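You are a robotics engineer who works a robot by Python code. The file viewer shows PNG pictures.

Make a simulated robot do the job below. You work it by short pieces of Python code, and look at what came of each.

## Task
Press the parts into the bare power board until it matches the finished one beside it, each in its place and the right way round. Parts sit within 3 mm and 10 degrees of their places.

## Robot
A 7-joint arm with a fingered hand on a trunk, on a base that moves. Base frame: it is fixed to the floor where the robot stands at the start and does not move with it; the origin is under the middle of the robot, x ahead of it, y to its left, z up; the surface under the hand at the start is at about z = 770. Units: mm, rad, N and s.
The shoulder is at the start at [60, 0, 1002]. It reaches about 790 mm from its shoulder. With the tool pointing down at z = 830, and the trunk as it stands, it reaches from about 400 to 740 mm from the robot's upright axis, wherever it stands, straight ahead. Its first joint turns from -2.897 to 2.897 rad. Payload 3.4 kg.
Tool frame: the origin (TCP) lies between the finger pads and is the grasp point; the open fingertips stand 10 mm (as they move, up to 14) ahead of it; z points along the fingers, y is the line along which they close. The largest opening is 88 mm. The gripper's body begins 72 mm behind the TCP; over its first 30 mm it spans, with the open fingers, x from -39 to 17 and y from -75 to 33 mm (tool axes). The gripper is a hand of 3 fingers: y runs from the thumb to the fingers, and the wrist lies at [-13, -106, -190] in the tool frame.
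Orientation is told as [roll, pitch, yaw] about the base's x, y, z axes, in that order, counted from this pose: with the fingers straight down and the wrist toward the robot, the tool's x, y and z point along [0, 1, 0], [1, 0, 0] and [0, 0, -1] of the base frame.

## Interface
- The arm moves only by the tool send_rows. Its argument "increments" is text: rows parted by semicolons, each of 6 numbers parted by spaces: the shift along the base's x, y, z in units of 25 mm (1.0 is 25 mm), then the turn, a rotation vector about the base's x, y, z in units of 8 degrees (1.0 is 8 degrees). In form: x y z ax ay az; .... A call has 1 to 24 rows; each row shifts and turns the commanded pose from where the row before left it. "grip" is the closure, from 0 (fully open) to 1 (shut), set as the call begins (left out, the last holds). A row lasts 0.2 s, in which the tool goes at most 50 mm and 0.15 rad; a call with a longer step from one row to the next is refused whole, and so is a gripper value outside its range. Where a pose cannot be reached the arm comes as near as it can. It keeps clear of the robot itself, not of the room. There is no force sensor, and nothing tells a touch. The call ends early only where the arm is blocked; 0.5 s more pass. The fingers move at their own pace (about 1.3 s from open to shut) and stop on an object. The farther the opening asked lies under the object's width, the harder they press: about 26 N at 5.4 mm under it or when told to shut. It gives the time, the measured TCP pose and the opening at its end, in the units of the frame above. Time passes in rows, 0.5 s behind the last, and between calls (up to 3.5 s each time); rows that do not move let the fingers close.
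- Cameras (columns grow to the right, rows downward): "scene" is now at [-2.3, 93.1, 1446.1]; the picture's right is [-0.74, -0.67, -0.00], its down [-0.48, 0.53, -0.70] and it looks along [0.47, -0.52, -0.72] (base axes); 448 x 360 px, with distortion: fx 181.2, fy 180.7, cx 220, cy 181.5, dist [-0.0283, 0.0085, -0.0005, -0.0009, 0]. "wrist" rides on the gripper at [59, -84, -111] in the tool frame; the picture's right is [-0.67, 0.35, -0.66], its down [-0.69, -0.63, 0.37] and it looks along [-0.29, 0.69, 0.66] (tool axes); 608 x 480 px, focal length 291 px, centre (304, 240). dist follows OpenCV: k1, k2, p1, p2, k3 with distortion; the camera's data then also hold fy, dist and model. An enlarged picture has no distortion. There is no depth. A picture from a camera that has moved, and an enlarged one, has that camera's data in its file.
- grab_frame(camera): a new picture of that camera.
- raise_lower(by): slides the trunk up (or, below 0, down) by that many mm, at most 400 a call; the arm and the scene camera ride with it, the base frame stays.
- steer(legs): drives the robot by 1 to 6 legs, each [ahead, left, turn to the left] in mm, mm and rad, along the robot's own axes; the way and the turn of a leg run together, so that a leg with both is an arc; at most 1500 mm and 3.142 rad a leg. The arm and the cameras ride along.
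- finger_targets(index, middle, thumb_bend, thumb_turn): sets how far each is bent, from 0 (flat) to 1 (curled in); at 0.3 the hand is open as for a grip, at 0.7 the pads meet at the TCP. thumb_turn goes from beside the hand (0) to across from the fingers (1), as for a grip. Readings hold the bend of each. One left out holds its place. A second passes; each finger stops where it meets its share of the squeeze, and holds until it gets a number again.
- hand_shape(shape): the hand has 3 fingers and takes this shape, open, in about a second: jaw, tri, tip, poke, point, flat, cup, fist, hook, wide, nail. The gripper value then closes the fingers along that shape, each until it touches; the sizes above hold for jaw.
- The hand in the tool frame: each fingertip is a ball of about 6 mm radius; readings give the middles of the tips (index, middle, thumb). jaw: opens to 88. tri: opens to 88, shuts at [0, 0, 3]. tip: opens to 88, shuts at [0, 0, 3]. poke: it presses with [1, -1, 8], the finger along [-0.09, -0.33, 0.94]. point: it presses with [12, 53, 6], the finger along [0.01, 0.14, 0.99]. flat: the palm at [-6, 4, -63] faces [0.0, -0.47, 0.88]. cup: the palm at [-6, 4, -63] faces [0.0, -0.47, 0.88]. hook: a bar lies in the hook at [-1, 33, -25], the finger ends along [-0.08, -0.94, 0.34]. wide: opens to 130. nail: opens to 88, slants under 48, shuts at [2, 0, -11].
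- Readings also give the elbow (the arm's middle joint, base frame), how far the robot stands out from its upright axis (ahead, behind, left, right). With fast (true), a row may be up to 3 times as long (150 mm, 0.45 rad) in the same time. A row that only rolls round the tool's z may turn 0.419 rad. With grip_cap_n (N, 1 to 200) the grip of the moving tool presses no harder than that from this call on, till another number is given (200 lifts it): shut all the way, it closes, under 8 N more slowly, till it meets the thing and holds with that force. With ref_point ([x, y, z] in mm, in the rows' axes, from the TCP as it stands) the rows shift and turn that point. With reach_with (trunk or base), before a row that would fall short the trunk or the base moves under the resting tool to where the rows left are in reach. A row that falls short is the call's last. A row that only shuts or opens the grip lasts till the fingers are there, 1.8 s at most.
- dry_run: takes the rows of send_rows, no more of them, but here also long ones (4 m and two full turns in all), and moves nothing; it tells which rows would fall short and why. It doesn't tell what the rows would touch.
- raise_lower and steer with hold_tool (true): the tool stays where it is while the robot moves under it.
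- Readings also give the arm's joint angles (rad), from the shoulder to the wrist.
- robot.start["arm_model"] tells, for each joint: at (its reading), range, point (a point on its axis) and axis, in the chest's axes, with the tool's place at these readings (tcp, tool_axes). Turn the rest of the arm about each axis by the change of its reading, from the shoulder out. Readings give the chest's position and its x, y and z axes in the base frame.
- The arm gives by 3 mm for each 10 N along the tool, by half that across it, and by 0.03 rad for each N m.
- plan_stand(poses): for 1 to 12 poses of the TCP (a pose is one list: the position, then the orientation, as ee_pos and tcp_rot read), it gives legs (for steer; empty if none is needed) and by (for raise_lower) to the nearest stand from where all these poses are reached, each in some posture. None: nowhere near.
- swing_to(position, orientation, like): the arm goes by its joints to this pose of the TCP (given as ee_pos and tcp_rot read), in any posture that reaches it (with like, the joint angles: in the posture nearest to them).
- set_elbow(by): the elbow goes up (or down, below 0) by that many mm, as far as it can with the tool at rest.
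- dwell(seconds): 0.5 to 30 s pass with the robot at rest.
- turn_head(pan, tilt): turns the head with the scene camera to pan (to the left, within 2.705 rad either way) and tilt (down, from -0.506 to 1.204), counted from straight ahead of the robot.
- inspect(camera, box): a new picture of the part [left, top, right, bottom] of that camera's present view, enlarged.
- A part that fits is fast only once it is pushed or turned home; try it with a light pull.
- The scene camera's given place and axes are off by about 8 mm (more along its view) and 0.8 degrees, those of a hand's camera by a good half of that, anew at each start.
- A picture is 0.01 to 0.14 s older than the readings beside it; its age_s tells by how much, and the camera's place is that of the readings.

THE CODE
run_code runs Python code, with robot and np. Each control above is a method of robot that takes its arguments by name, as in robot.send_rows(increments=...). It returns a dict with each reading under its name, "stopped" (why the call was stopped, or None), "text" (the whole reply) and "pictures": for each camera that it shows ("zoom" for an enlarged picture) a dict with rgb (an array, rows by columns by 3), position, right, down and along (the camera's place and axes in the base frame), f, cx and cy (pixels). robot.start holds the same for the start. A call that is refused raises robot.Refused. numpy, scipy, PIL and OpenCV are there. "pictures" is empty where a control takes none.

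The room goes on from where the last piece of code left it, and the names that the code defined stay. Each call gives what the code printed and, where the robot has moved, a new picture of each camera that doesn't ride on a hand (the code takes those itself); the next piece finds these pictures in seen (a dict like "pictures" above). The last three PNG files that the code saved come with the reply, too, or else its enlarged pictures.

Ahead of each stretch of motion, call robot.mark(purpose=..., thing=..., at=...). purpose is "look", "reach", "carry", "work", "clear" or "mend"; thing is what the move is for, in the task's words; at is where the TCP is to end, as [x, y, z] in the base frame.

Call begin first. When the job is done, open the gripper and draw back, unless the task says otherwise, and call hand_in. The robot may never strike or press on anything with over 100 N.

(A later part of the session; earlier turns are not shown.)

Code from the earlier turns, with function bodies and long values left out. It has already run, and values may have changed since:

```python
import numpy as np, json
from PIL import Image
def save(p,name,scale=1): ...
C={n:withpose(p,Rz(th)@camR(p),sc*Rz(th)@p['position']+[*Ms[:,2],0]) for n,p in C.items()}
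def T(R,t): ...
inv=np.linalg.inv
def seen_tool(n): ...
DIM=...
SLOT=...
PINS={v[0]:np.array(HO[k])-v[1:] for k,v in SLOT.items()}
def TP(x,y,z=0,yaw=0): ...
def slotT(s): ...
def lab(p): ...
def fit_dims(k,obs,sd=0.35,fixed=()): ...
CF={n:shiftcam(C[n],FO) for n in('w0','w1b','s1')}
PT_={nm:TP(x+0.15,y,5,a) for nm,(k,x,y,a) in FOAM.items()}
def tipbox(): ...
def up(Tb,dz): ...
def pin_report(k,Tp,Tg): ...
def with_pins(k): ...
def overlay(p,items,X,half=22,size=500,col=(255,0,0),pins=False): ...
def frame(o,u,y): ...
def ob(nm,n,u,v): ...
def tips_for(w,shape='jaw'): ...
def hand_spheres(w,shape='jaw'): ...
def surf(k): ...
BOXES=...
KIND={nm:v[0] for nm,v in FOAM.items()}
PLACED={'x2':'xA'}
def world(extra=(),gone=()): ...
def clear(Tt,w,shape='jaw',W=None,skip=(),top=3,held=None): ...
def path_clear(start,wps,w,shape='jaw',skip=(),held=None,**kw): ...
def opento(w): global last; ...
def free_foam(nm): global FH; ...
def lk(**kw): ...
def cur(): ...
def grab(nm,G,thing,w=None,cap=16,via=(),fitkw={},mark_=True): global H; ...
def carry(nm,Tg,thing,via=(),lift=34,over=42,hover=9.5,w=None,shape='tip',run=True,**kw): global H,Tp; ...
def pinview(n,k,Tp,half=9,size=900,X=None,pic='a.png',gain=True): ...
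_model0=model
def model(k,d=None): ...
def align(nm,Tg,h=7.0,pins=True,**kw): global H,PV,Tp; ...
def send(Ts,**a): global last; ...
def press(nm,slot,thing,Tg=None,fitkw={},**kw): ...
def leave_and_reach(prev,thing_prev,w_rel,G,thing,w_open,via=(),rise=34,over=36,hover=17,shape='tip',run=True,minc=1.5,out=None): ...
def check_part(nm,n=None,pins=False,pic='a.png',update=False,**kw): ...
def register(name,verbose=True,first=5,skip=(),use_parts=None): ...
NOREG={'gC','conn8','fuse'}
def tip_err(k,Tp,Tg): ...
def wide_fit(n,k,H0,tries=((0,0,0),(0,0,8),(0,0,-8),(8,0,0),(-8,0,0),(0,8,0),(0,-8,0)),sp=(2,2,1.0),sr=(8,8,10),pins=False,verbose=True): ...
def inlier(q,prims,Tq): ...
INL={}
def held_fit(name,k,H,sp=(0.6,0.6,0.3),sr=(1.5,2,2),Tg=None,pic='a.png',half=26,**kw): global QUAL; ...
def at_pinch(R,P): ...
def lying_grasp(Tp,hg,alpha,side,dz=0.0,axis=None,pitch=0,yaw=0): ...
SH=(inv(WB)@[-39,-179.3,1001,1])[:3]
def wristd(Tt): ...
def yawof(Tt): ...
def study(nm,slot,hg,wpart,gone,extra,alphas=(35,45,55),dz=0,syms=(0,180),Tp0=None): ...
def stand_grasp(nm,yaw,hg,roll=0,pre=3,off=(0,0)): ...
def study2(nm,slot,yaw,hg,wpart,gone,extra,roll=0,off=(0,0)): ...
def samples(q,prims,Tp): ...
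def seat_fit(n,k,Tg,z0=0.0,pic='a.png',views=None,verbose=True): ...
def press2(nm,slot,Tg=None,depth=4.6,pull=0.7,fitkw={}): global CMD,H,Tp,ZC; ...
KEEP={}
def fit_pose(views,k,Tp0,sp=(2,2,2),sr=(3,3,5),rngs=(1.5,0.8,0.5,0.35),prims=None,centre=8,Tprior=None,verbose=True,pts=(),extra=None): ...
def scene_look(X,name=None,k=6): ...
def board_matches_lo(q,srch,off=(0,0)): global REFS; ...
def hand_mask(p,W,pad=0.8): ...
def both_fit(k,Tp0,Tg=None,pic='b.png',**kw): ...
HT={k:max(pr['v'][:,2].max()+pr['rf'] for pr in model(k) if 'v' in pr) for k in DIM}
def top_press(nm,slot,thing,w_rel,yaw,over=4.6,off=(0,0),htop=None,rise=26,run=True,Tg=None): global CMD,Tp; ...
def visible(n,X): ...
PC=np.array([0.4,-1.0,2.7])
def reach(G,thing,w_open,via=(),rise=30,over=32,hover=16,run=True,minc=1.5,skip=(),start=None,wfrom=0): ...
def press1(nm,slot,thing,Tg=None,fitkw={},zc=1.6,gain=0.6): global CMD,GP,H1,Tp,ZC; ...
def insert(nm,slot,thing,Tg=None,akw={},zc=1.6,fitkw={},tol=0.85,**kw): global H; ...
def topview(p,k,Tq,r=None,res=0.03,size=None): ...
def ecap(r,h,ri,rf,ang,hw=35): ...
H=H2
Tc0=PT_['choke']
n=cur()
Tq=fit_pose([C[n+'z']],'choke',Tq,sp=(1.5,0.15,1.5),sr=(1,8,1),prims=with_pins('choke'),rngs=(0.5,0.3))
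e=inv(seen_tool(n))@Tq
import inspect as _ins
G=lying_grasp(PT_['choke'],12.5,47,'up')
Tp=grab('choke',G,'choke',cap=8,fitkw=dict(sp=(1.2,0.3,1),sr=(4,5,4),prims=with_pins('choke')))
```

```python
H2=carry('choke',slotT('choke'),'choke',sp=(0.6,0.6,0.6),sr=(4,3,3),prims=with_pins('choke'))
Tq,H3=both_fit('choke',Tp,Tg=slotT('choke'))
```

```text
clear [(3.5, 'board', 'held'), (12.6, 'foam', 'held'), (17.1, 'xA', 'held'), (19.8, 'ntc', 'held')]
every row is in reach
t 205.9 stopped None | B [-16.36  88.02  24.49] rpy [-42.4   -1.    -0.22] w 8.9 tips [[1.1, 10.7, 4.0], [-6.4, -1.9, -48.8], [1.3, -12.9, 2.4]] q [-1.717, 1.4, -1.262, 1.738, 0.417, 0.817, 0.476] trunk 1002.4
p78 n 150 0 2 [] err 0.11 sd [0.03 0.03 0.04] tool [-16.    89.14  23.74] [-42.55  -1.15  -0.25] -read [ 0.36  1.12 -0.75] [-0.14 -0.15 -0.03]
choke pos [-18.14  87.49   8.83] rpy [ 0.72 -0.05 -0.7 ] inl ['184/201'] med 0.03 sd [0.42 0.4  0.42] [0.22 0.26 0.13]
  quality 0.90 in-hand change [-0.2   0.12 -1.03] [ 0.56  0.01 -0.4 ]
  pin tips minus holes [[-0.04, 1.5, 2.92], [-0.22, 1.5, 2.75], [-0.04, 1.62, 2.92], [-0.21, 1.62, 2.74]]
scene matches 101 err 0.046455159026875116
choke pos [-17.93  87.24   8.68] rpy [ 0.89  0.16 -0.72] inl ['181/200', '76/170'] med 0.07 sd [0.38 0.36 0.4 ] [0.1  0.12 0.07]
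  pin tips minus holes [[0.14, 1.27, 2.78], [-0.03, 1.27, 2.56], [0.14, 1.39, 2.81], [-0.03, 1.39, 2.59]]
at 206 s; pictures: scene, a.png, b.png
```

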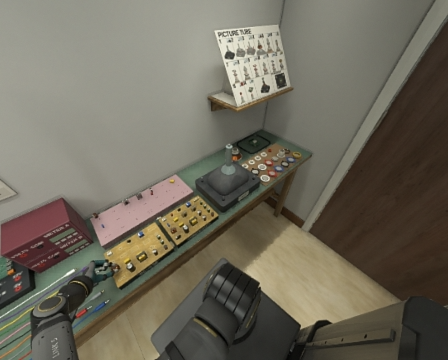

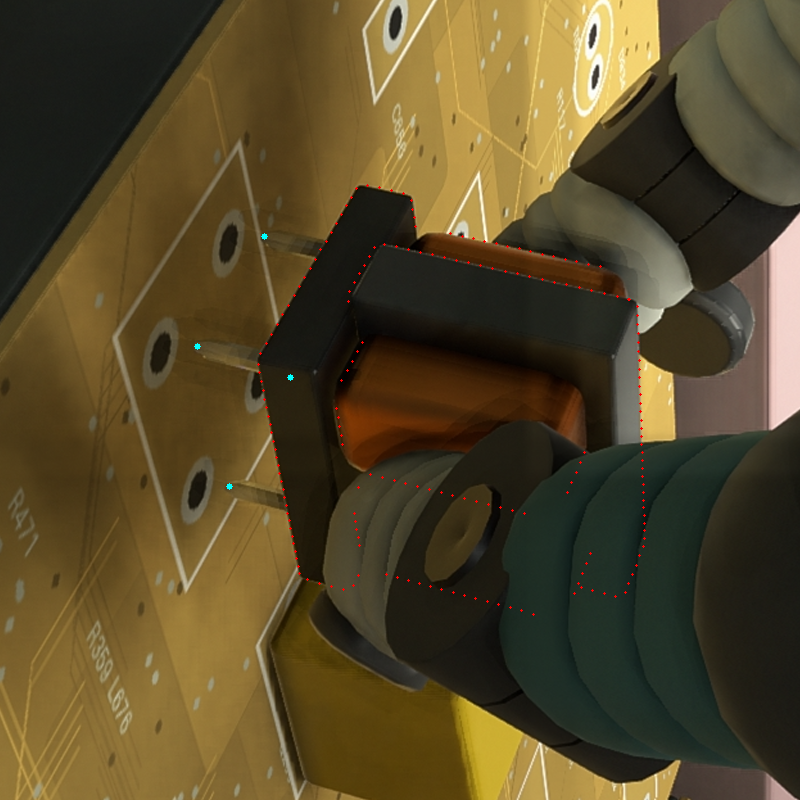

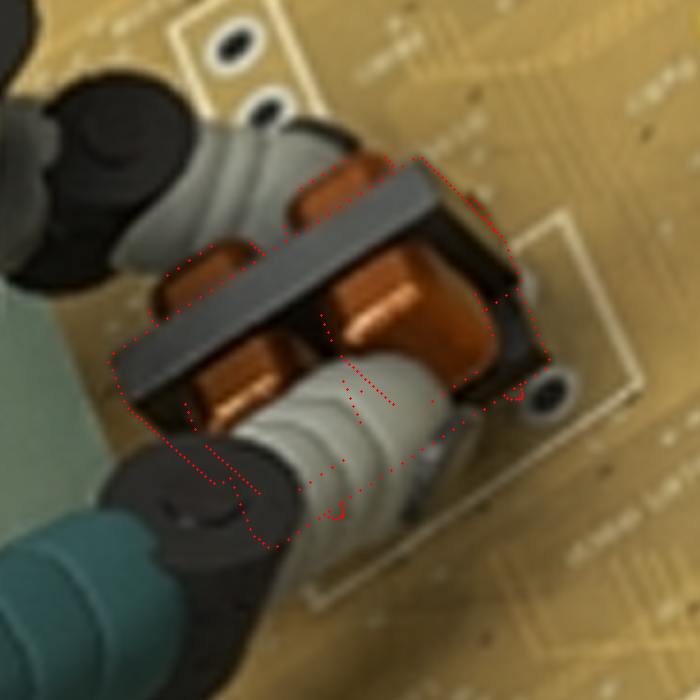

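```python
H=H3
ok=insert('choke','choke','choke',akw=dict(prims=with_pins('choke')),depth=4.6,pull=0.3); print(ok)
```

```text
ref quality 0.8905472636815921
t 206.9 stopped None | B [-16.73  86.87  22.19] rpy [-43.43  -1.23   0.64] w 9.0 tips [[0.9, 8.8, 4.0], [-6.4, -1.9, -48.8], [1.3, -12.9, 2.4]] q [-1.723, 1.407, -1.258, 1.747, 0.41, 0.805, 0.471] trunk 1002.4
p79 n 150 0 2 [] err 0.10 sd [0.03 0.03 0.04] tool [-15.67  86.89  22.5 ] [-43.45  -1.26   0.57] -read [1.05 0.03 0.31] [-0.02 -0.03 -0.07]
choke pos [-17.3   84.9    7.62] rpy [ 1.42 -0.55 -0.29] inl ['150/202'] med 0.08 sd [0.42 0.35 0.37] [0.16 0.19 0.09]
p79 inl 0.91 pos [-17.99  85.81   7.66] rpy [ 3.94  0.95 -0.51] change [-0.45  1.09  0.19] [ 3.96  0.89 -0.63]
  took the wide fit
  quality 0.90 in-hand change [-0.45  1.09  0.19] [ 3.96  0.89 -0.63]
  pin tips minus holes [[-0.02, 0.16, 2.08], [-0.16, 0.19, 1.11], [-0.02, 0.25, 2.24], [-0.16, 0.28, 1.28]]
t 208.1 stopped None | B [-16.15  87.94  21.99] rpy [-47.45  -2.03   1.27] w 9.0 tips [[0.9, 8.8, 4.0], [-6.4, -1.9, -48.8], [1.6, -14.9, 1.3]] q [-1.728, 1.457, -1.26, 1.703, 0.377, 0.846, 0.49] trunk 1002.4
p80 n 123 0 2 [] err 0.11 sd [0.03 0.03 0.04] tool [-15.79  88.87  21.52] [-47.41  -2.08   1.25] -read [ 0.35  0.92 -0.47] [ 0.03 -0.05 -0.02]
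choke pos [-18.11  86.49   6.75] rpy [-1.06  0.67  0.2 ] inl ['180/204'] med 0.04 sd [0.3  0.3  0.34] [0.15 0.18 0.08]
  quality 0.87 in-hand change [-0.24 -0.25 -0.01] [-1.05  0.61  0.19]
  pin tips minus holes [[-0.21, 0.39, 0.57], [-0.16, 0.4, 0.83], [-0.21, 0.36, 0.68], [-0.16, 0.36, 0.94]]
t 209.2 stopped None | B [-15.79  88.38  18.69] rpy [-46.53  -3.18   1.21] w 9.3 tips [[0.3, 10.7, 4.1], [-6.4, -1.9, -48.8], [-0.3, -13.3, 1.9]] q [-1.738, 1.468, -1.258, 1.716, 0.386, 0.829, 0.513] trunk 1002.4
p81 n 71 0 0 [] err 0.08 sd [0.05 0.06 0.07] tool [-16.16  88.95  18.19] [-46.56  -3.1    1.19] -read [-0.37  0.56 -0.5 ] [-0.03  0.08 -0.02]
choke pos [-18.24  86.54   4.51] rpy [-1.21  0.71  0.09] inl ['139/152'] med 0.02 sd [0.4  0.43 0.5 ] [0.2  0.22 0.1 ]
  quality 0.91 in-hand change [-0.01 -0.26  1.16] [-1.03  1.04 -0.08]
  pin tips minus holes [[-0.33, 0.42, -1.69], [-0.3, 0.43, -1.4], [-0.33, 0.41, -1.57], [-0.3, 0.41, -1.27]]
t 210.9 stopped None | B [-15.8   87.58  13.79] rpy [-46.64  -3.07   1.27] w 9.3 tips [[1.5, 8.9, 4.0], [-6.4, -1.9, -48.8], [1.2, -13.6, 1.6]] q [-1.735, 1.471, -1.251, 1.716, 0.387, 0.826, 0.517] trunk 1002.3
p82 n 64 0 0 [] err 0.09 sd [0.05 0.06 0.08] tool [-16.02  88.33  14.75] [-46.57  -3.04   1.2 ] -read [-0.22  0.75  0.96] [ 0.07  0.03 -0.07]
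SEAT choke [0.06 0.05 0.17] [ 0.11  0.08 -0.05] quality 0.90
hand below command 0.39
True
at 211 s; pictures: scene, a.png
```

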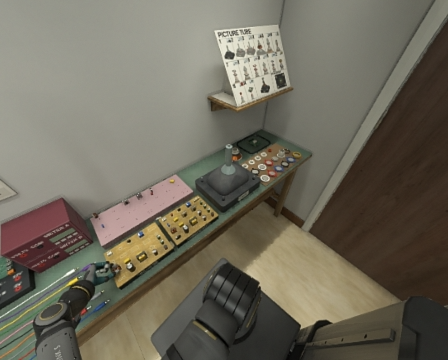

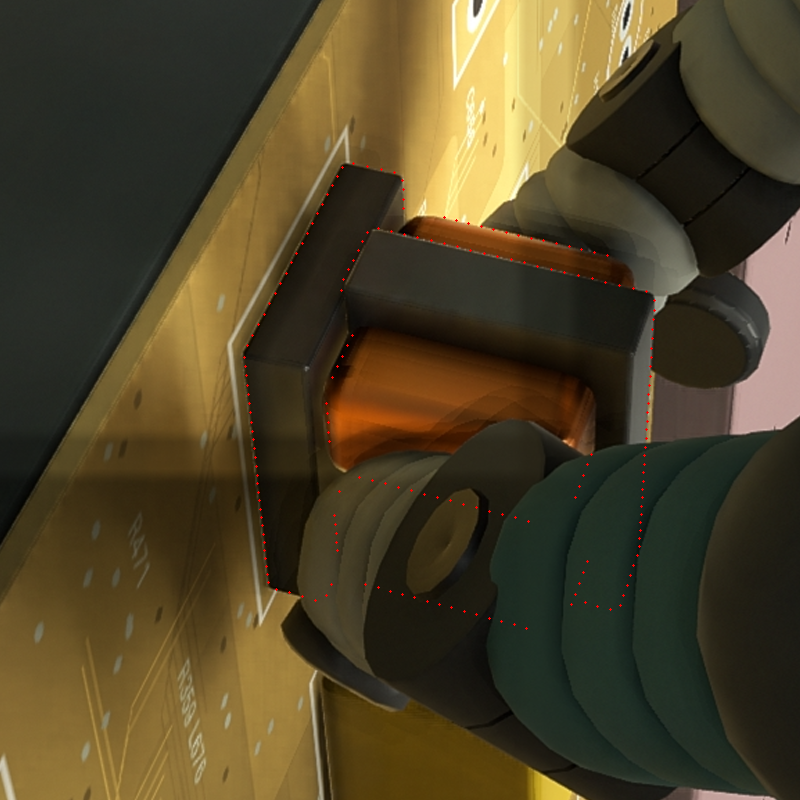

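```python
for yaw,roll in [(90,-25),(90,-35),(90,-15),(-90,15),(-90,25),(-90,0)]:
    print(roll,end=' '); study2('bridge','bridge',yaw,12,5,(),(),roll)
for yaw,roll in [(0,0),(0,10),(0,-10),(180,0)]:
    print(roll,end=' '); study2('bridge','bridge',yaw,9,21.6,(),(),roll)
print(SH, BOXES)
```

```text
-25 bridge bridge pick 90 578 [(4.6, 'foam', 'tdist'), (8.3, 'fuse', 'itip')] | place -1 353 [(2.3, 'choke', 'imid'), (4.7, 'board', 'tdist'), (25.0, 'big', 'mcurl')]
-35 bridge bridge pick 90 551 [(4.8, 'foam', 'tdist'), (8.2, 'fuse', 'itip')] | place 0 379 [(1.7, 'choke', 'imid'), (4.8, 'board', 'tdist'), (25.2, 'big', 'itip')]
-15 bridge bridge pick 90 608 [(4.5, 'foam', 'tdist'), (8.4, 'fuse', 'itip')] | place -1 326 [(2.8, 'choke', 'imid'), (4.6, 'board', 'tdist'), (20.3, 'big', 'mcurl')]
15 bridge bridge pick -90 571 [(4.3, 'foam', 'tdist'), (5.9, 'fuse', 'tdist')] | place 177 513 [(2.3, 'choke', 'tprox'), (4.4, 'board', 'tdist'), (24.4, 'big', 'tdist')]
25 bridge bridge pick -90 543 [(4.3, 'foam', 'tdist'), (6.0, 'fuse', 'tdist')] | place 177 531 [(1.6, 'choke', 'tprox'), (4.4, 'board', 'tdist'), (24.3, 'big', 'tdist')]
0 bridge bridge pick -90 618 [(-19.7, 'wall', 'cam'), (4.4, 'foam', 'tdist')] | place 178 487 [(3.2, 'choke', 'tprox'), (4.5, 'board', 'tdist'), (24.6, 'big', 'tdist')]
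0 bridge bridge pick 0 513 [(-4.1, 'fuse', 'tdist'), (1.0, 'foam', 'tdist')] | place -92 451 [(-3.4, 'big', 'imid'), (1.1, 'board', 'tdist'), (25.8, 'choke', 'tdist')]
10 bridge bridge pick 0 517 [(-4.3, 'fuse', 'tdist'), (0.9, 'foam', 'tdist')] | place -92 431 [(-1.5, 'big', 'imid'), (1.0, 'board', 'tdist'), (25.6, 'choke', 'tdist')]
-10 bridge bridge pick 0 511 [(-3.9, 'fuse', 'tdist'), (1.1, 'foam', 'tdist')] | place -91 473 [(-4.4, 'big', 'imid'), (1.1, 'board', 'tdist'), (26.0, 'choke', 'tdist')]
0 bridge bridge pick 180 741 [(-108.2, 'wall', 'wrist'), (-2.7, 'fuse', 'itip')] | place 88 342 [(-7.0, 'big', 'tprox'), (1.1, 'board', 'tdist'), (18.8, 'choke', 'mcurl')]
[-373.99 -126.98  230.97] {'board': (-77.5, 77.5, -107.5, 107.5, -30, 0), 'fin': (-77.5, 77.5, -339.5, -124.5, -30, 0), 'foam': (110, 279.5, -335, 103, -30, 5), 'bench': (-104, 314, -1200, 900, -70, -30), 'wall': (312, 500, -2000, 2000, -800, 2000), 'meters': (173, 314, 130, 380, -30, 141), 'tube': (-66, 152, -640, -372, -30, 45), 'tube2': (-30, 110, -570, -410, -30, 125), 'neck': (10, 60, -520, -470, -30, 246), 'leads': (-95, 135, 143, 600, -30, -19)}
at 211 s; pictures: none, as the robot has not moved
```

```python
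G=stand_grasp('bridge',90,13,-30); print(wristd(G))
n=leave_and_reach('choke','choke',22,G,'bridge rectifier',16,rise=36,over=38,hover=15)
if n:
    Tb=check_part('bridge',n); Tf=check_part('fuse',n,pins=True,pic='b.png',sp=(1.5,1.5,0.4),sr=(5,5,15),rngs=(1.5,1.0,0.6,0.4))
    save(C[n],'c.png')
```

```text
564
release [(25.5, 'xA', 'tdist'), (27.1, 'big', 'tdist'), (35.0, 'bench', 'tdist')] path [(10.3, 'bridge', 'tdist'), (15.2, 'board', 'tdist'), (19.4, 'hsB', 'imid'), (19.9, 'fuse', 'itip')] every row is in reach
t 212.6 stopped None | B [-15.51  87.71  13.89] rpy [-46.64  -3.07   1.27] w 20.9 tips [[-0.1, 16.9, 4.0], [-7.1, -3.0, -41.1], [-0.3, -17.1, 3.5]] q [-1.735, 1.47, -1.251, 1.716, 0.386, 0.824, 0.517] trunk 1002.4
t 213.7 stopped None | B [-9.8  81.73 50.5 ] rpy [-46.19  -2.66   2.93] w 20.9 tips [[-0.1, 16.9, 4.0], [-6.5, -3.5, -40.1], [-0.3, -17.1, 3.5]] q [-1.747, 1.381, -1.302, 1.777, 0.349, 0.789, 0.435] trunk 1002.4
t 217.4 stopped None | B [ 248.99 -177.35   34.55] rpy [-30.11  -2.8   89.68] w 16.8 tips [[0.4, 14.6, 4.0], [-6.5, -3.5, -40.1], [0.0, -14.1, 2.0]] q [0.309, 1.302, -0.319, 0.628, -1.913, -1.223, 0.702] trunk 1001.1
p83 n 0 0 11 ['bridge'] err 0.08 sd [0.08 0.04 0.11] tool [ 249.08 -177.32   34.71] [-30.07  -2.82  89.7 ] -read [0.1  0.03 0.16] [0.02 0.04 0.02]
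bridge pos [ 250.62 -177.72    5.21] rpy [ 1.21  0.46 90.56] inl ['94/130'] med 0.07 sd [0.38 0.58 0.44] [0.28 0.32 0.22]
fuse pos [ 233.4  -170.84    9.82] rpy [ 86.74 -13.71 -94.58] inl ['64/104'] med 0.09 sd [1.54 2.64 9.02] [0.62 0.28 0.4 ]
at 217 s; pictures: scene, a.png, b.png, c.png
```

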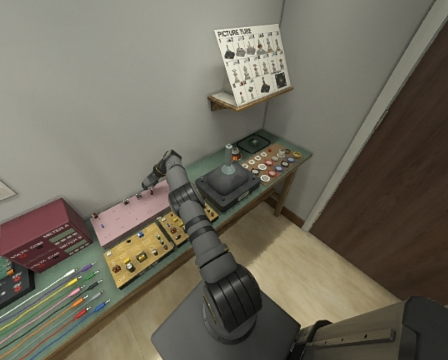

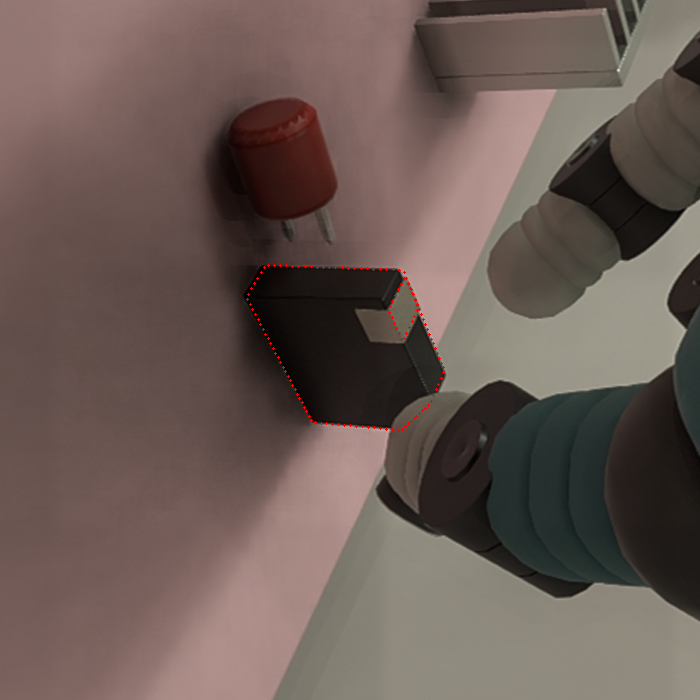

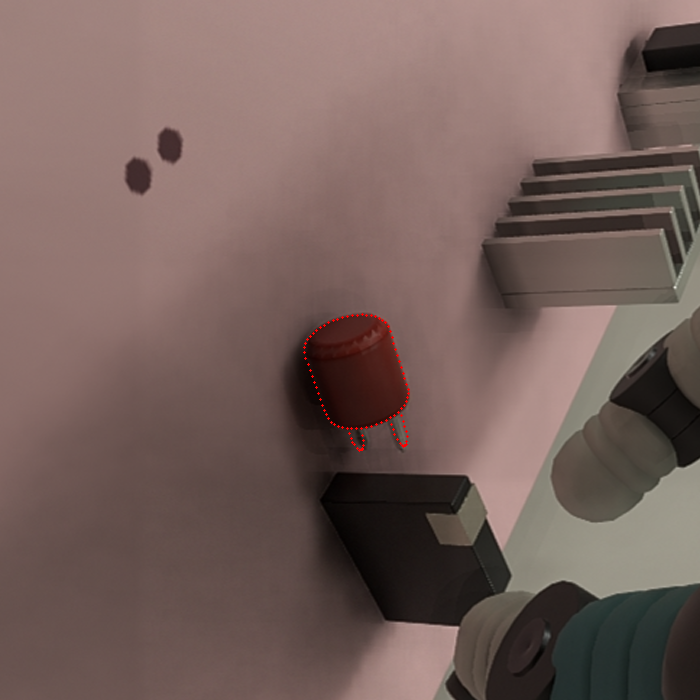

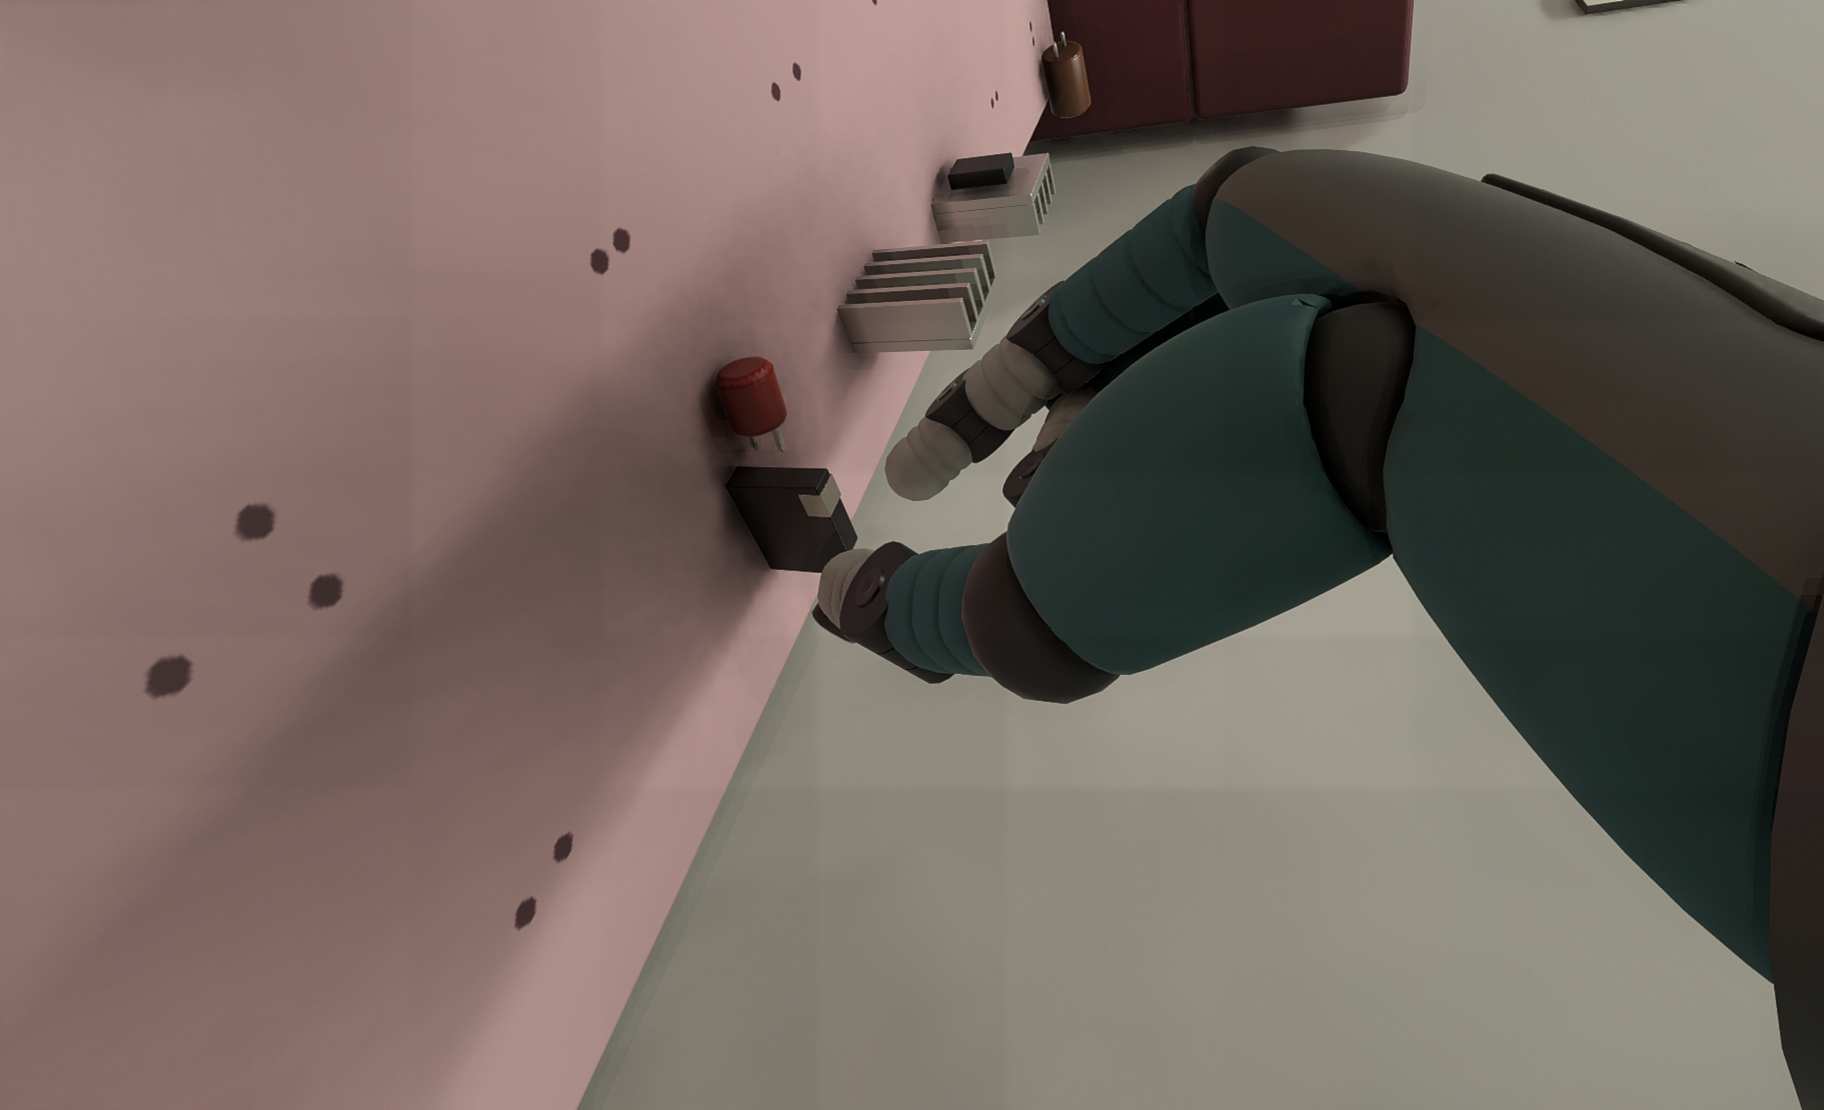

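```python
KEEP['p83']=dict(C['p83']); KEEP['p83z']=dict(C['p83z'])
def seat_check(slots,ref=True):
    ims=[]
    for s in slots:
        k=SLOT[s][0]; Tg=slotT(s); qs=scene_look(Tg[:3,3]+[0,0,8]); Tq,ql=seat_fit(None,k,Tg,pic=None,views=[qs])
        ims.append(overlay(qs,[(k,Tg)],(Tg@[0,0,10,1])[:3],half=26,size=450)['rgb'])
    while len(ims)%3: ims.append(np.zeros_like(ims[0]))
    Image.fromarray(np.vstack([np.hstack(ims[i:i+3]) for i in range(0,len(ims),3)])).save('a.png')
seat_check(['choke','big','trafo','b2','g3','g2'])
```

```text
Traceback (most recent call last):
  File "code104", line 1, in <module>
    KEEP['p83']=dict(C['p83']); KEEP['p83z']=dict(C['p83z'])
                                                  ~^^^^^^^^
KeyError: 'p83z'
at 217 s; pictures: none, as the robot has not moved
```

```python
def seat_check(slots,ref=True):
    ims=[]
    for s in slots:
        k=SLOT[s][0]; Tg=slotT(s); qs=scene_look(Tg[:3,3]+[0,0,8]); Tq,ql=seat_fit(None,k,Tg,pic=None,views=[qs])
        ims.append(overlay(qs,[(k,Tg)],(Tg@[0,0,10,1])[:3],half=26,size=450)['rgb'])
    while len(ims)%3: ims.append(np.zeros_like(ims[0]))
    Image.fromarray(np.vstack([np.hstack(ims[i:i+3]) for i in range(0,len(ims),3)])).save('a.png')
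seat_check(['choke','big','trafo','b2','g3','g2'])
```

```text
scene matches 105 err 0.0509469333592732
SEAT choke [ 0.01 -0.02  0.13] [-0.1   0.22 -0.25] quality 0.82
scene matches 128 err 0.04582770983340871
SEAT big [0.   0.02 0.76] [ 0.17 -0.81  0.08] quality 0.57
scene matches 184 err 0.054073481624914856
SEAT trafo [-0.01  0.   -0.22] [-0.37  0.02 -0.81] quality 0.87
scene matches 170 err 0.053613959128508686
SEAT b [ 0.   -0.04  0.16] [ 0.27 -0.19  0.5 ] quality 0.83
scene matches 163 err 0.05963523396976403
SEAT g [0.01 0.09 0.23] [-0.55 -0.01  0.34] quality 0.67
scene matches 175 err 0.052588936154758424
SEAT g [ 0.02  0.27 -0.15] [-1.45 -0.02  0.03] quality 0.69
at 217 s; pictures: a.png
```

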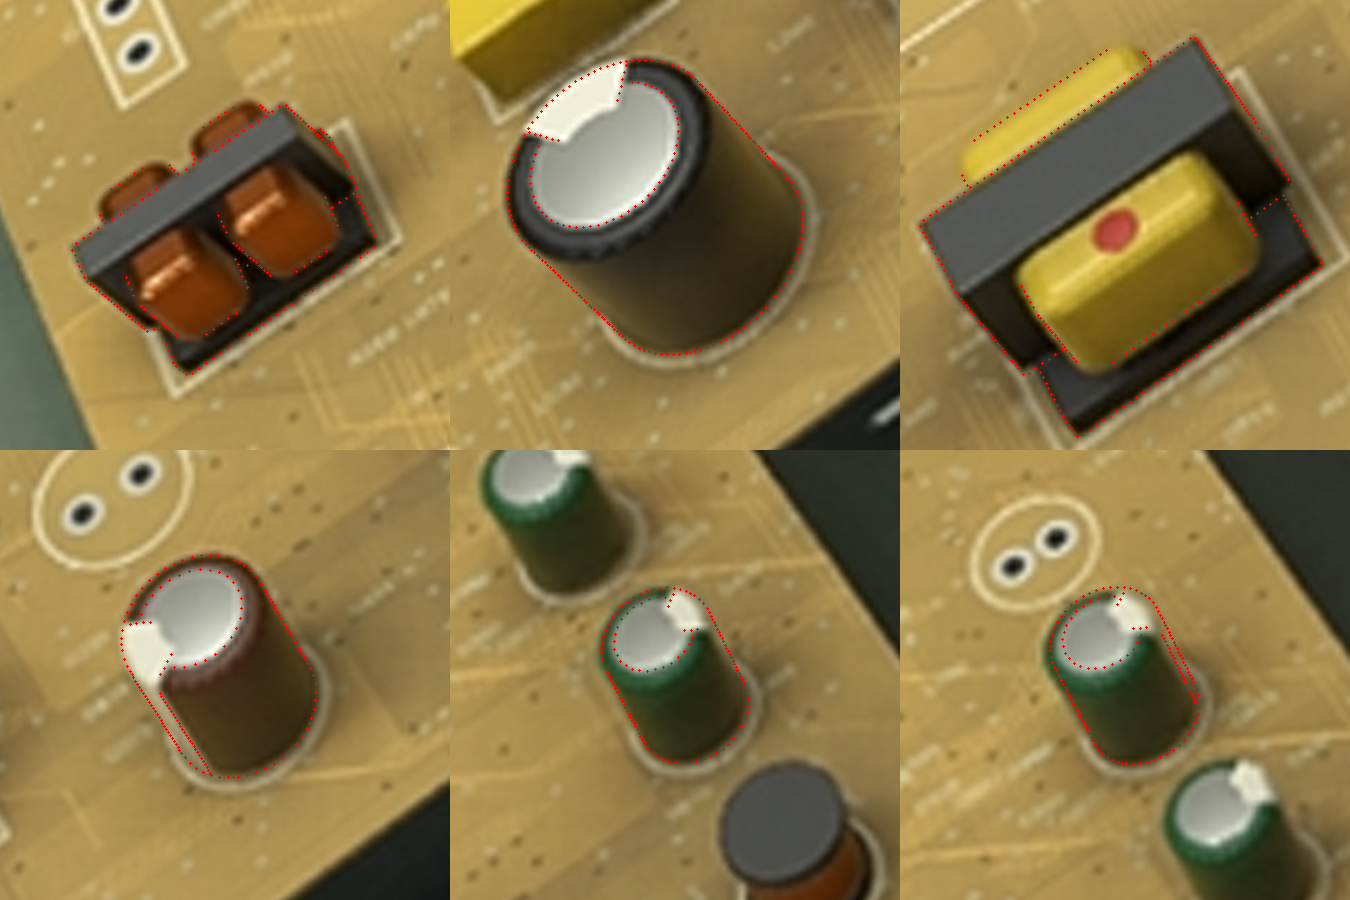

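```python
PT_['fuse']=Tf; NOREG.add('bridge')
G=stand_grasp('bridge',90,13,-30)
Tp=grab('bridge',G,'bridge rectifier',cap=10)
print('pinch in part',(inv(H)@np.r_[PC,1])[:3])
H2=carry('bridge',slotT('bridge'),'bridge rectifier',run=False)
```

```text
t 218.3 stopped None | B [ 247.98 -177.27   20.95] rpy [-30.11  -2.8   89.68] w 16.8 tips [[0.4, 14.6, 4.0], [-6.5, -3.5, -40.1], [0.0, -14.1, 2.0]] q [0.311, 1.33, -0.316, 0.621, -1.904, -1.21, 0.686] trunk 1001.2
t 220.1 stopped None | B [ 247.69 -177.4    20.75] rpy [-29.88  -2.75  89.74] w 0.9 tips [[1.7, 5.6, 3.7], [-6.6, -2.5, -45.1], [1.3, -5.5, 2.0]] q [0.309, 1.33, -0.318, 0.62, -1.906, -1.21, 0.689] trunk 1001.2
p84 n 0 0 11 [] err 0.17 sd [0.07 0.03 0.1 ] tool [ 248.76 -176.81   21.52] [-29.94  -2.76  89.66] -read [1.07 0.59 0.77] [ 0.01 -0.06 -0.08]
bridge pos [ 250.35 -177.69    5.09] rpy [-2.7   2.62 88.33] inl ['47/95'] med 0.07 sd [1.02 1.2  1.89] [0.27 0.32 0.17]
  part in tool [ 6.79 -1.66 14.98] u [-0.46  0.09 -0.88] y [ 0.89  0.02 -0.46]
pinch in part [-0.65 -0.06 13.84]
clear [(3.5, 'board', 'held'), (6.5, 'fuse', 'held'), (6.9, 'foam', 'held'), (12.7, 'big', 'held')]
every row is in reach
NOT RUN
at 220 s; pictures: scene, b.png
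```

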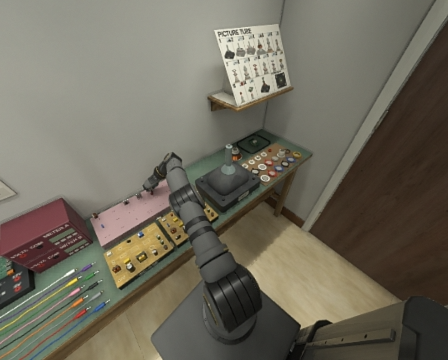

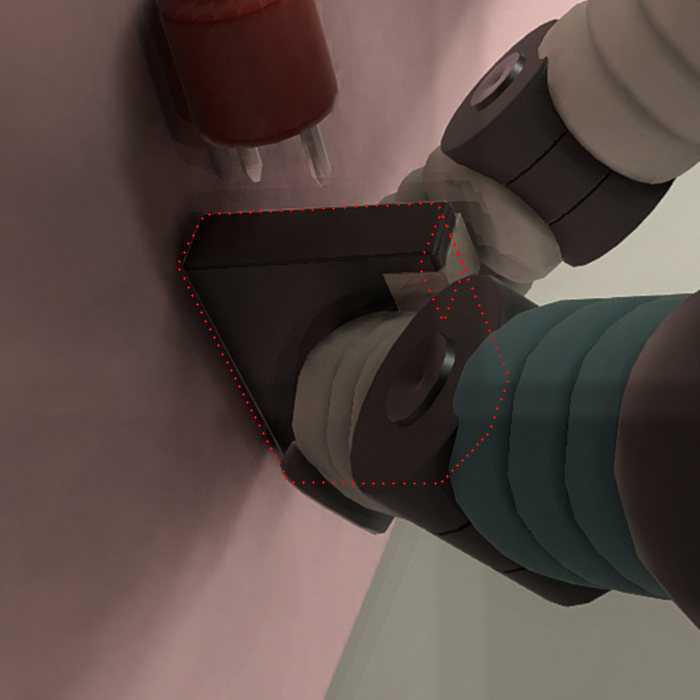

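```python
H=inv(seen_tool(cur()))@PT_['bridge']
H2=carry('bridge',slotT('bridge'),'bridge rectifier',hover=10.5,sp=(0.8,0.8,0.6),sr=(4,4,4),prims=with_pins('bridge'))
Tq,H3=both_fit('bridge',Tp,Tg=slotT('bridge'))
```

```text
clear [(4.5, 'board', 'held'), (6.5, 'foam', 'held'), (7.0, 'fuse', 'held'), (11.6, 'choke', 'imid')]
every row is in reach
t 224.6 stopped None | B [-55.17  88.46  28.87] rpy [-29.91  -2.61  -0.28] w 1.6 tips [[0.7, 5.4, 3.2], [-7.4, -2.5, -48.9], [1.4, -6.8, 2.0]] q [-1.927, 1.34, -1.339, 2.016, 0.679, 0.691, 0.382] trunk 1001.0
p85 n 150 2 6 [] err 0.11 sd [0.03 0.03 0.05] tool [-55.64  88.78  27.7 ] [-29.88  -2.61  -0.31] -read [-0.47  0.32 -1.17] [ 0.03 -0.01 -0.03]
bridge pos [-55.99  87.93  11.82] rpy [ 3.52 -0.79 -2.14] inl ['96/132'] med 0.05 sd [0.51 0.77 0.64] [0.4  0.41 0.3 ]
p85 inl 0.79 pos [-57.16  89.29  12.79] rpy [ 5.13  0.65 -0.62] change [-0.3   1.89  1.6 ] [ 5.07  0.48 -0.68]
  quality 0.71 in-hand change [0.87 0.52 0.64] [ 3.45 -1.   -2.14]
  pin tips minus holes [[1.38, 1.27, 6.29], [0.83, 1.31, 5.37]]
scene matches 46 err 0.04775979731486428
bridge pos [-55.96  87.9   11.79] rpy [ 3.62 -0.65 -2.06] inl ['95/133', '50/108'] med 0.07 sd [0.43 0.57 0.53] [0.12 0.14 0.11]
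  pin tips minus holes [[1.39, 1.26, 6.28], [0.86, 1.3, 5.33]]
at 225 s; pictures: scene, a.png, b.png
```

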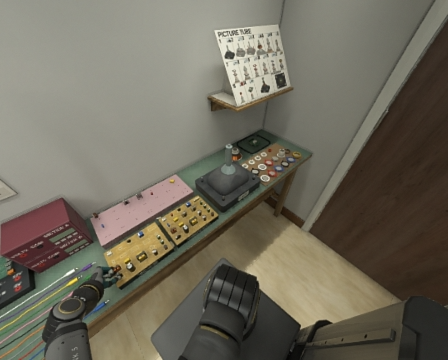

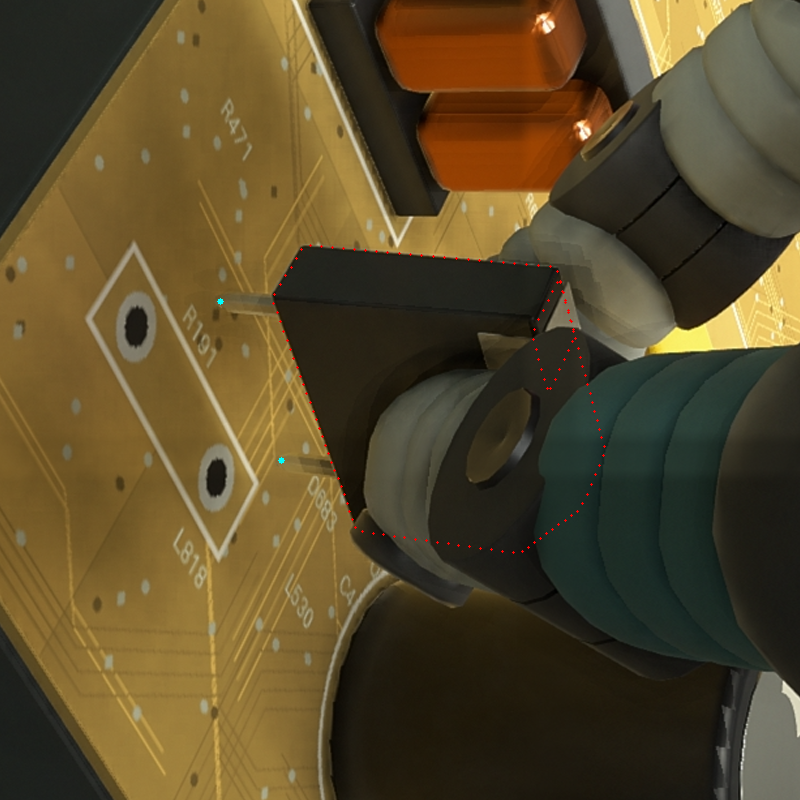

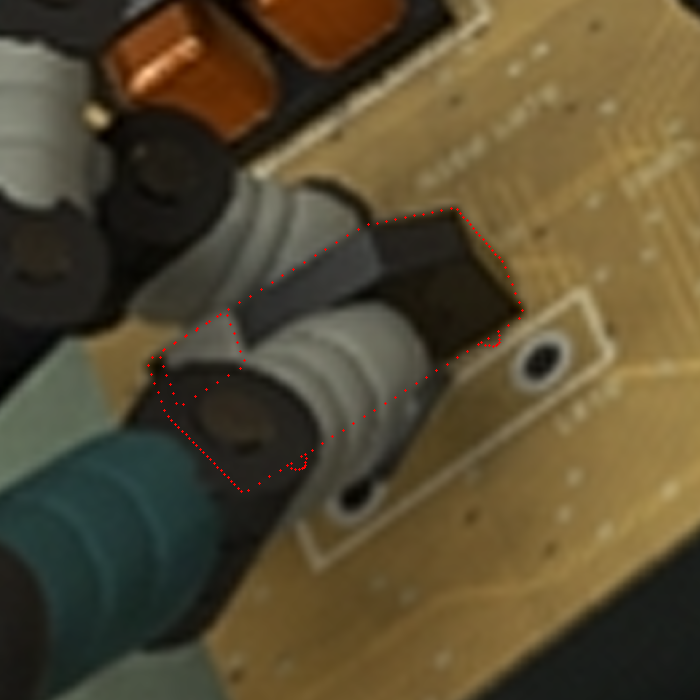

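```python
H=H3; print(clear(up(slotT('bridge'),-3)@inv(H),5,'tip',skip=('bridge',)))
ok=insert('bridge','bridge','bridge rectifier',akw=dict(prims=with_pins('bridge'),sr=(1.5,0.8,0.8)),depth=4.6,pull=0.3); print(ok)
```

```text
[(3.1, 'choke', 'imid'), (3.4, 'board', 'tdist'), (25.7, 'big', 'itip')]
ref quality 0.706766917293233
t 225.5 stopped None | B [-57.4   88.61  23.07] rpy [-33.52  -1.98   1.96] w 1.6 tips [[0.7, 5.4, 3.2], [-7.4, -2.5, -48.9], [1.4, -6.8, 2.0]] q [-1.927, 1.368, -1.321, 1.991, 0.651, 0.702, 0.368] trunk 1001.1
p86 n 119 1 2 [] err 0.11 sd [0.04 0.04 0.06] tool [-56.25  88.84  23.02] [-33.44  -1.97   1.85] -read [ 1.15  0.23 -0.05] [ 0.09  0.01 -0.1 ]
bridge pos [-56.83  86.68   7.26] rpy [-0.66  0.11 -0.04] inl ['97/131'] med 0.05 sd [0.38 0.52 0.48] [0.17 0.17 0.13]
  quality 0.74 in-hand change [-0.14 -0.28  0.06] [-0.7   0.22 -0.01]
  pin tips minus holes [[0.17, -0.39, 1.17], [0.16, -0.39, 1.35]]
t 226.7 stopped None | B [-56.67  89.29  18.57] rpy [-32.89  -2.03   1.84] w 1.6 tips [[0.7, 5.4, 3.2], [-7.4, -2.5, -48.9], [-0.1, -7.4, 2.1]] q [-1.922, 1.367, -1.309, 1.995, 0.658, 0.686, 0.372] trunk 1001.1
p87 n 73 0 4 [] err 0.12 sd [0.05 0.06 0.08] tool [-55.94  88.9   18.85] [-32.97  -2.     1.91] -read [ 0.73 -0.4   0.28] [-0.08  0.03  0.06]
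bridge pos [-56.71  86.64   4.06] rpy [-0.7   1.2   0.07] inl ['78/100'] med 0.04 sd [0.64 0.78 1.1 ] [0.3  0.27 0.21]
  quality 0.77 in-hand change [-0.21 -0.23  0.99] [-0.51  1.11  0.04]
  pin tips minus holes [[0.15, -0.43, -2.03], [0.17, -0.43, -1.85]]
t 228.3 stopped None | B [-56.31  87.93  15.87] rpy [-32.84  -1.86   1.84] w 1.7 tips [[0.7, 5.4, 3.2], [-7.4, -2.5, -48.9], [0.0, -5.9, 1.3]] q [-1.922, 1.37, -1.302, 1.995, 0.66, 0.682, 0.377] trunk 1000.9
p88 n 67 0 1 [] err 0.12 sd [0.06 0.07 0.09] tool [-56.62  88.71  15.26] [-32.95  -1.96   1.85] -read [-0.32  0.79 -0.61] [-0.11 -0.1   0.01]
SEAT bridge [-0.01 -0.01  0.41] [-0.33  0.22  0.53] quality 0.67
hand below command 0.83
True
at 228 s; pictures: scene, a.png
```

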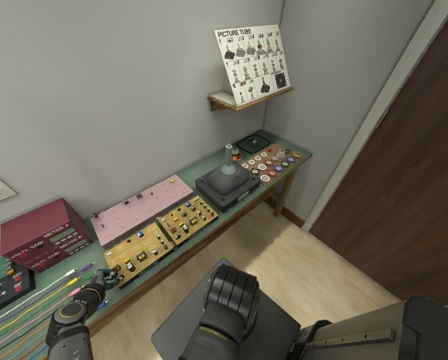

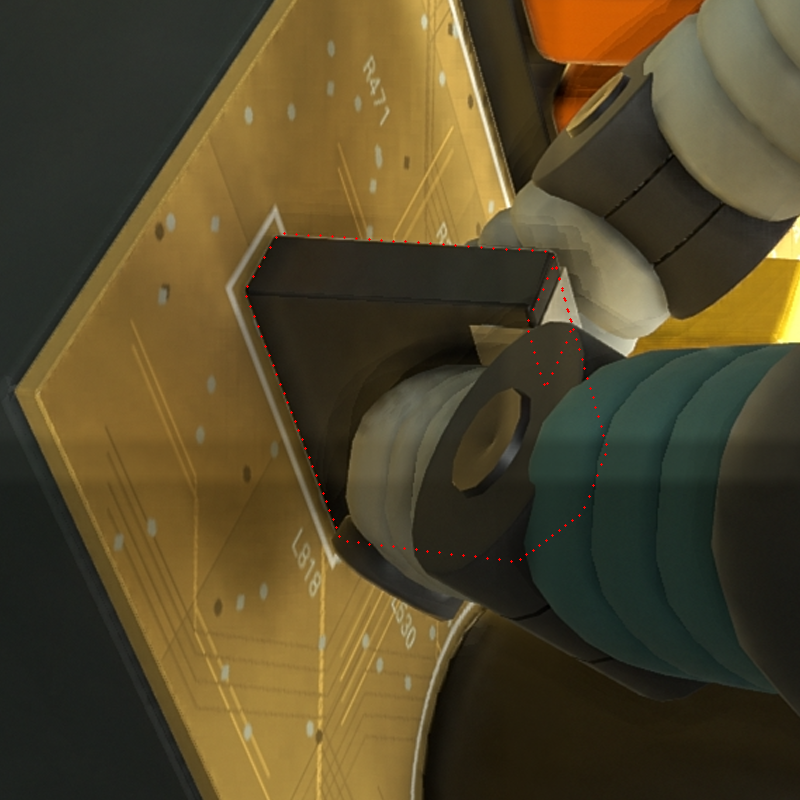

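```python
Tq,_=both_fit('bridge',slotT('bridge'),prims=model('bridge'),sp=(0.3,0.3,2))
FINV={}
ims=[]
for s in SLOT:
    k=SLOT[s][0]; Tg=TP(SLOT[s][1],SLOT[s][2]-232); qs=scene_look(Tg[:3,3]+[0,0,8]); FINV[s]=qs; print(s,end=' '); Tq,ql=seat_fit(None,k,Tg,pic=None,views=[qs])
    ims.append(overlay(qs,[(k,Tg)],(Tg@[0,0,10,1])[:3],half=26,size=320)['rgb'])
Image.fromarray(np.vstack([np.hstack(ims[i:i+5]) for i in range(0,len(ims),5)])).save('a.png')
```

```text
scene matches 41 err 0.06493236307105524
bridge pos [-56.94  86.67   0.28] rpy [-0.55  0.97  0.23] inl ['81/99', '46/94'] med 0.05 sd [0.55 0.62 0.85] [0.13 0.14 0.11]
scene matches 172 err 0.059154321193519266
conn2 SEAT conn2 [ 0.    0.01 -0.01] [-0.02 -0.18  0.08] quality 0.76
scene matches 154 err 0.06296898261742176
fuse SEAT fuse [ 0.01  0.04 -0.22] [-0.08  0.01  0.01] quality 0.89
scene matches 139 err 0.06492225654442824
ntc SEAT ntc [ 0.01  0.03 -0.14] [-0.08  0.05  0.4 ] quality 0.94
scene matches 103 err 0.07617885935287132
relay SEAT relay [ 0.    0.02 -0.15] [ 0.   -0.   -0.04] quality 0.97
scene matches 90 err 0.05700708251026621
conn8 SEAT conn8 [ 0.01  0.03 -0.11] [-0.08  0.04  0.13] quality 0.51
scene matches 193 err 0.057049001716648645
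mov SEAT mov [-0.   -0.   -0.29] [ 0.   -0.01 -0.48] quality 0.94
scene matches 168 err 0.06090523435879223
x1 SEAT x [ 0.01  0.04 -0.12] [-0.14  0.03  0.21] quality 0.70
scene matches 130 err 0.0660347034493782
hs1 SEAT hs [-0.   -0.02  0.17] [-0.03  0.04 -0.19] quality 0.48
scene matches 93 err 0.06249622714815664
hs2 SEAT hs [-0.   -0.01  0.27] [ 0.07  0.02 -0.07] quality 0.45
scene matches 86 err 0.06731663277321517
g1 SEAT g [ 0.01  0.01 -0.02] [-0.1  -0.03  0.4 ] quality 0.64
scene matches 79 err 0.06866924050675116
g2 SEAT g [ 0.    0.01 -0.03] [-0.12 -0.05  0.36] quality 0.81
scene matches 74 err 0.06724433497631413
g3 SEAT g [ 0.    0.01 -0.09] [-0.1  -0.03  0.33] quality 0.79
scene matches 182 err 0.053334578917386744
choke SEAT choke [0.01 0.02 0.03] [0.07 0.07 0.44] quality 0.82
scene matches 157 err 0.07142186262559314
x2 SEAT x [ 0.01  0.03 -0.25] [-0.11  0.03  0.24] quality 0.87
scene matches 89 err 0.058969142191218946
b1 SEAT b [ 0.01  0.01 -0.03] [ 0.03 -0.03  0.44] quality 0.70
scene matches 77 err 0.055645816607199916
b2 SEAT b [ 0.    0.   -0.01] [ 0.08 -0.18 -0.17] quality 0.66
scene matches 88 err 0.06382342628882767
trafo SEAT trafo [-0.01 -0.   -0.39] [0.19 0.03 0.37] quality 0.75
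scene matches 126 err 0.06777265909490049
big SEAT big [0.   0.   0.52] [-0.41 -0.65  0.36] quality 0.65
scene matches 153 err 0.05798286693018934
bridge SEAT bridge [-0.01 -0.07  0.36] [ 0.55 -0.19 -0.5 ] quality 0.69
scene matches 60 err 0.08097486020952344
drum SEAT drum [ 0.02  0.02 -0.02] [-0.04  0.09 -0.03] quality 0.70
at 228 s; pictures: b.png, a.png
```

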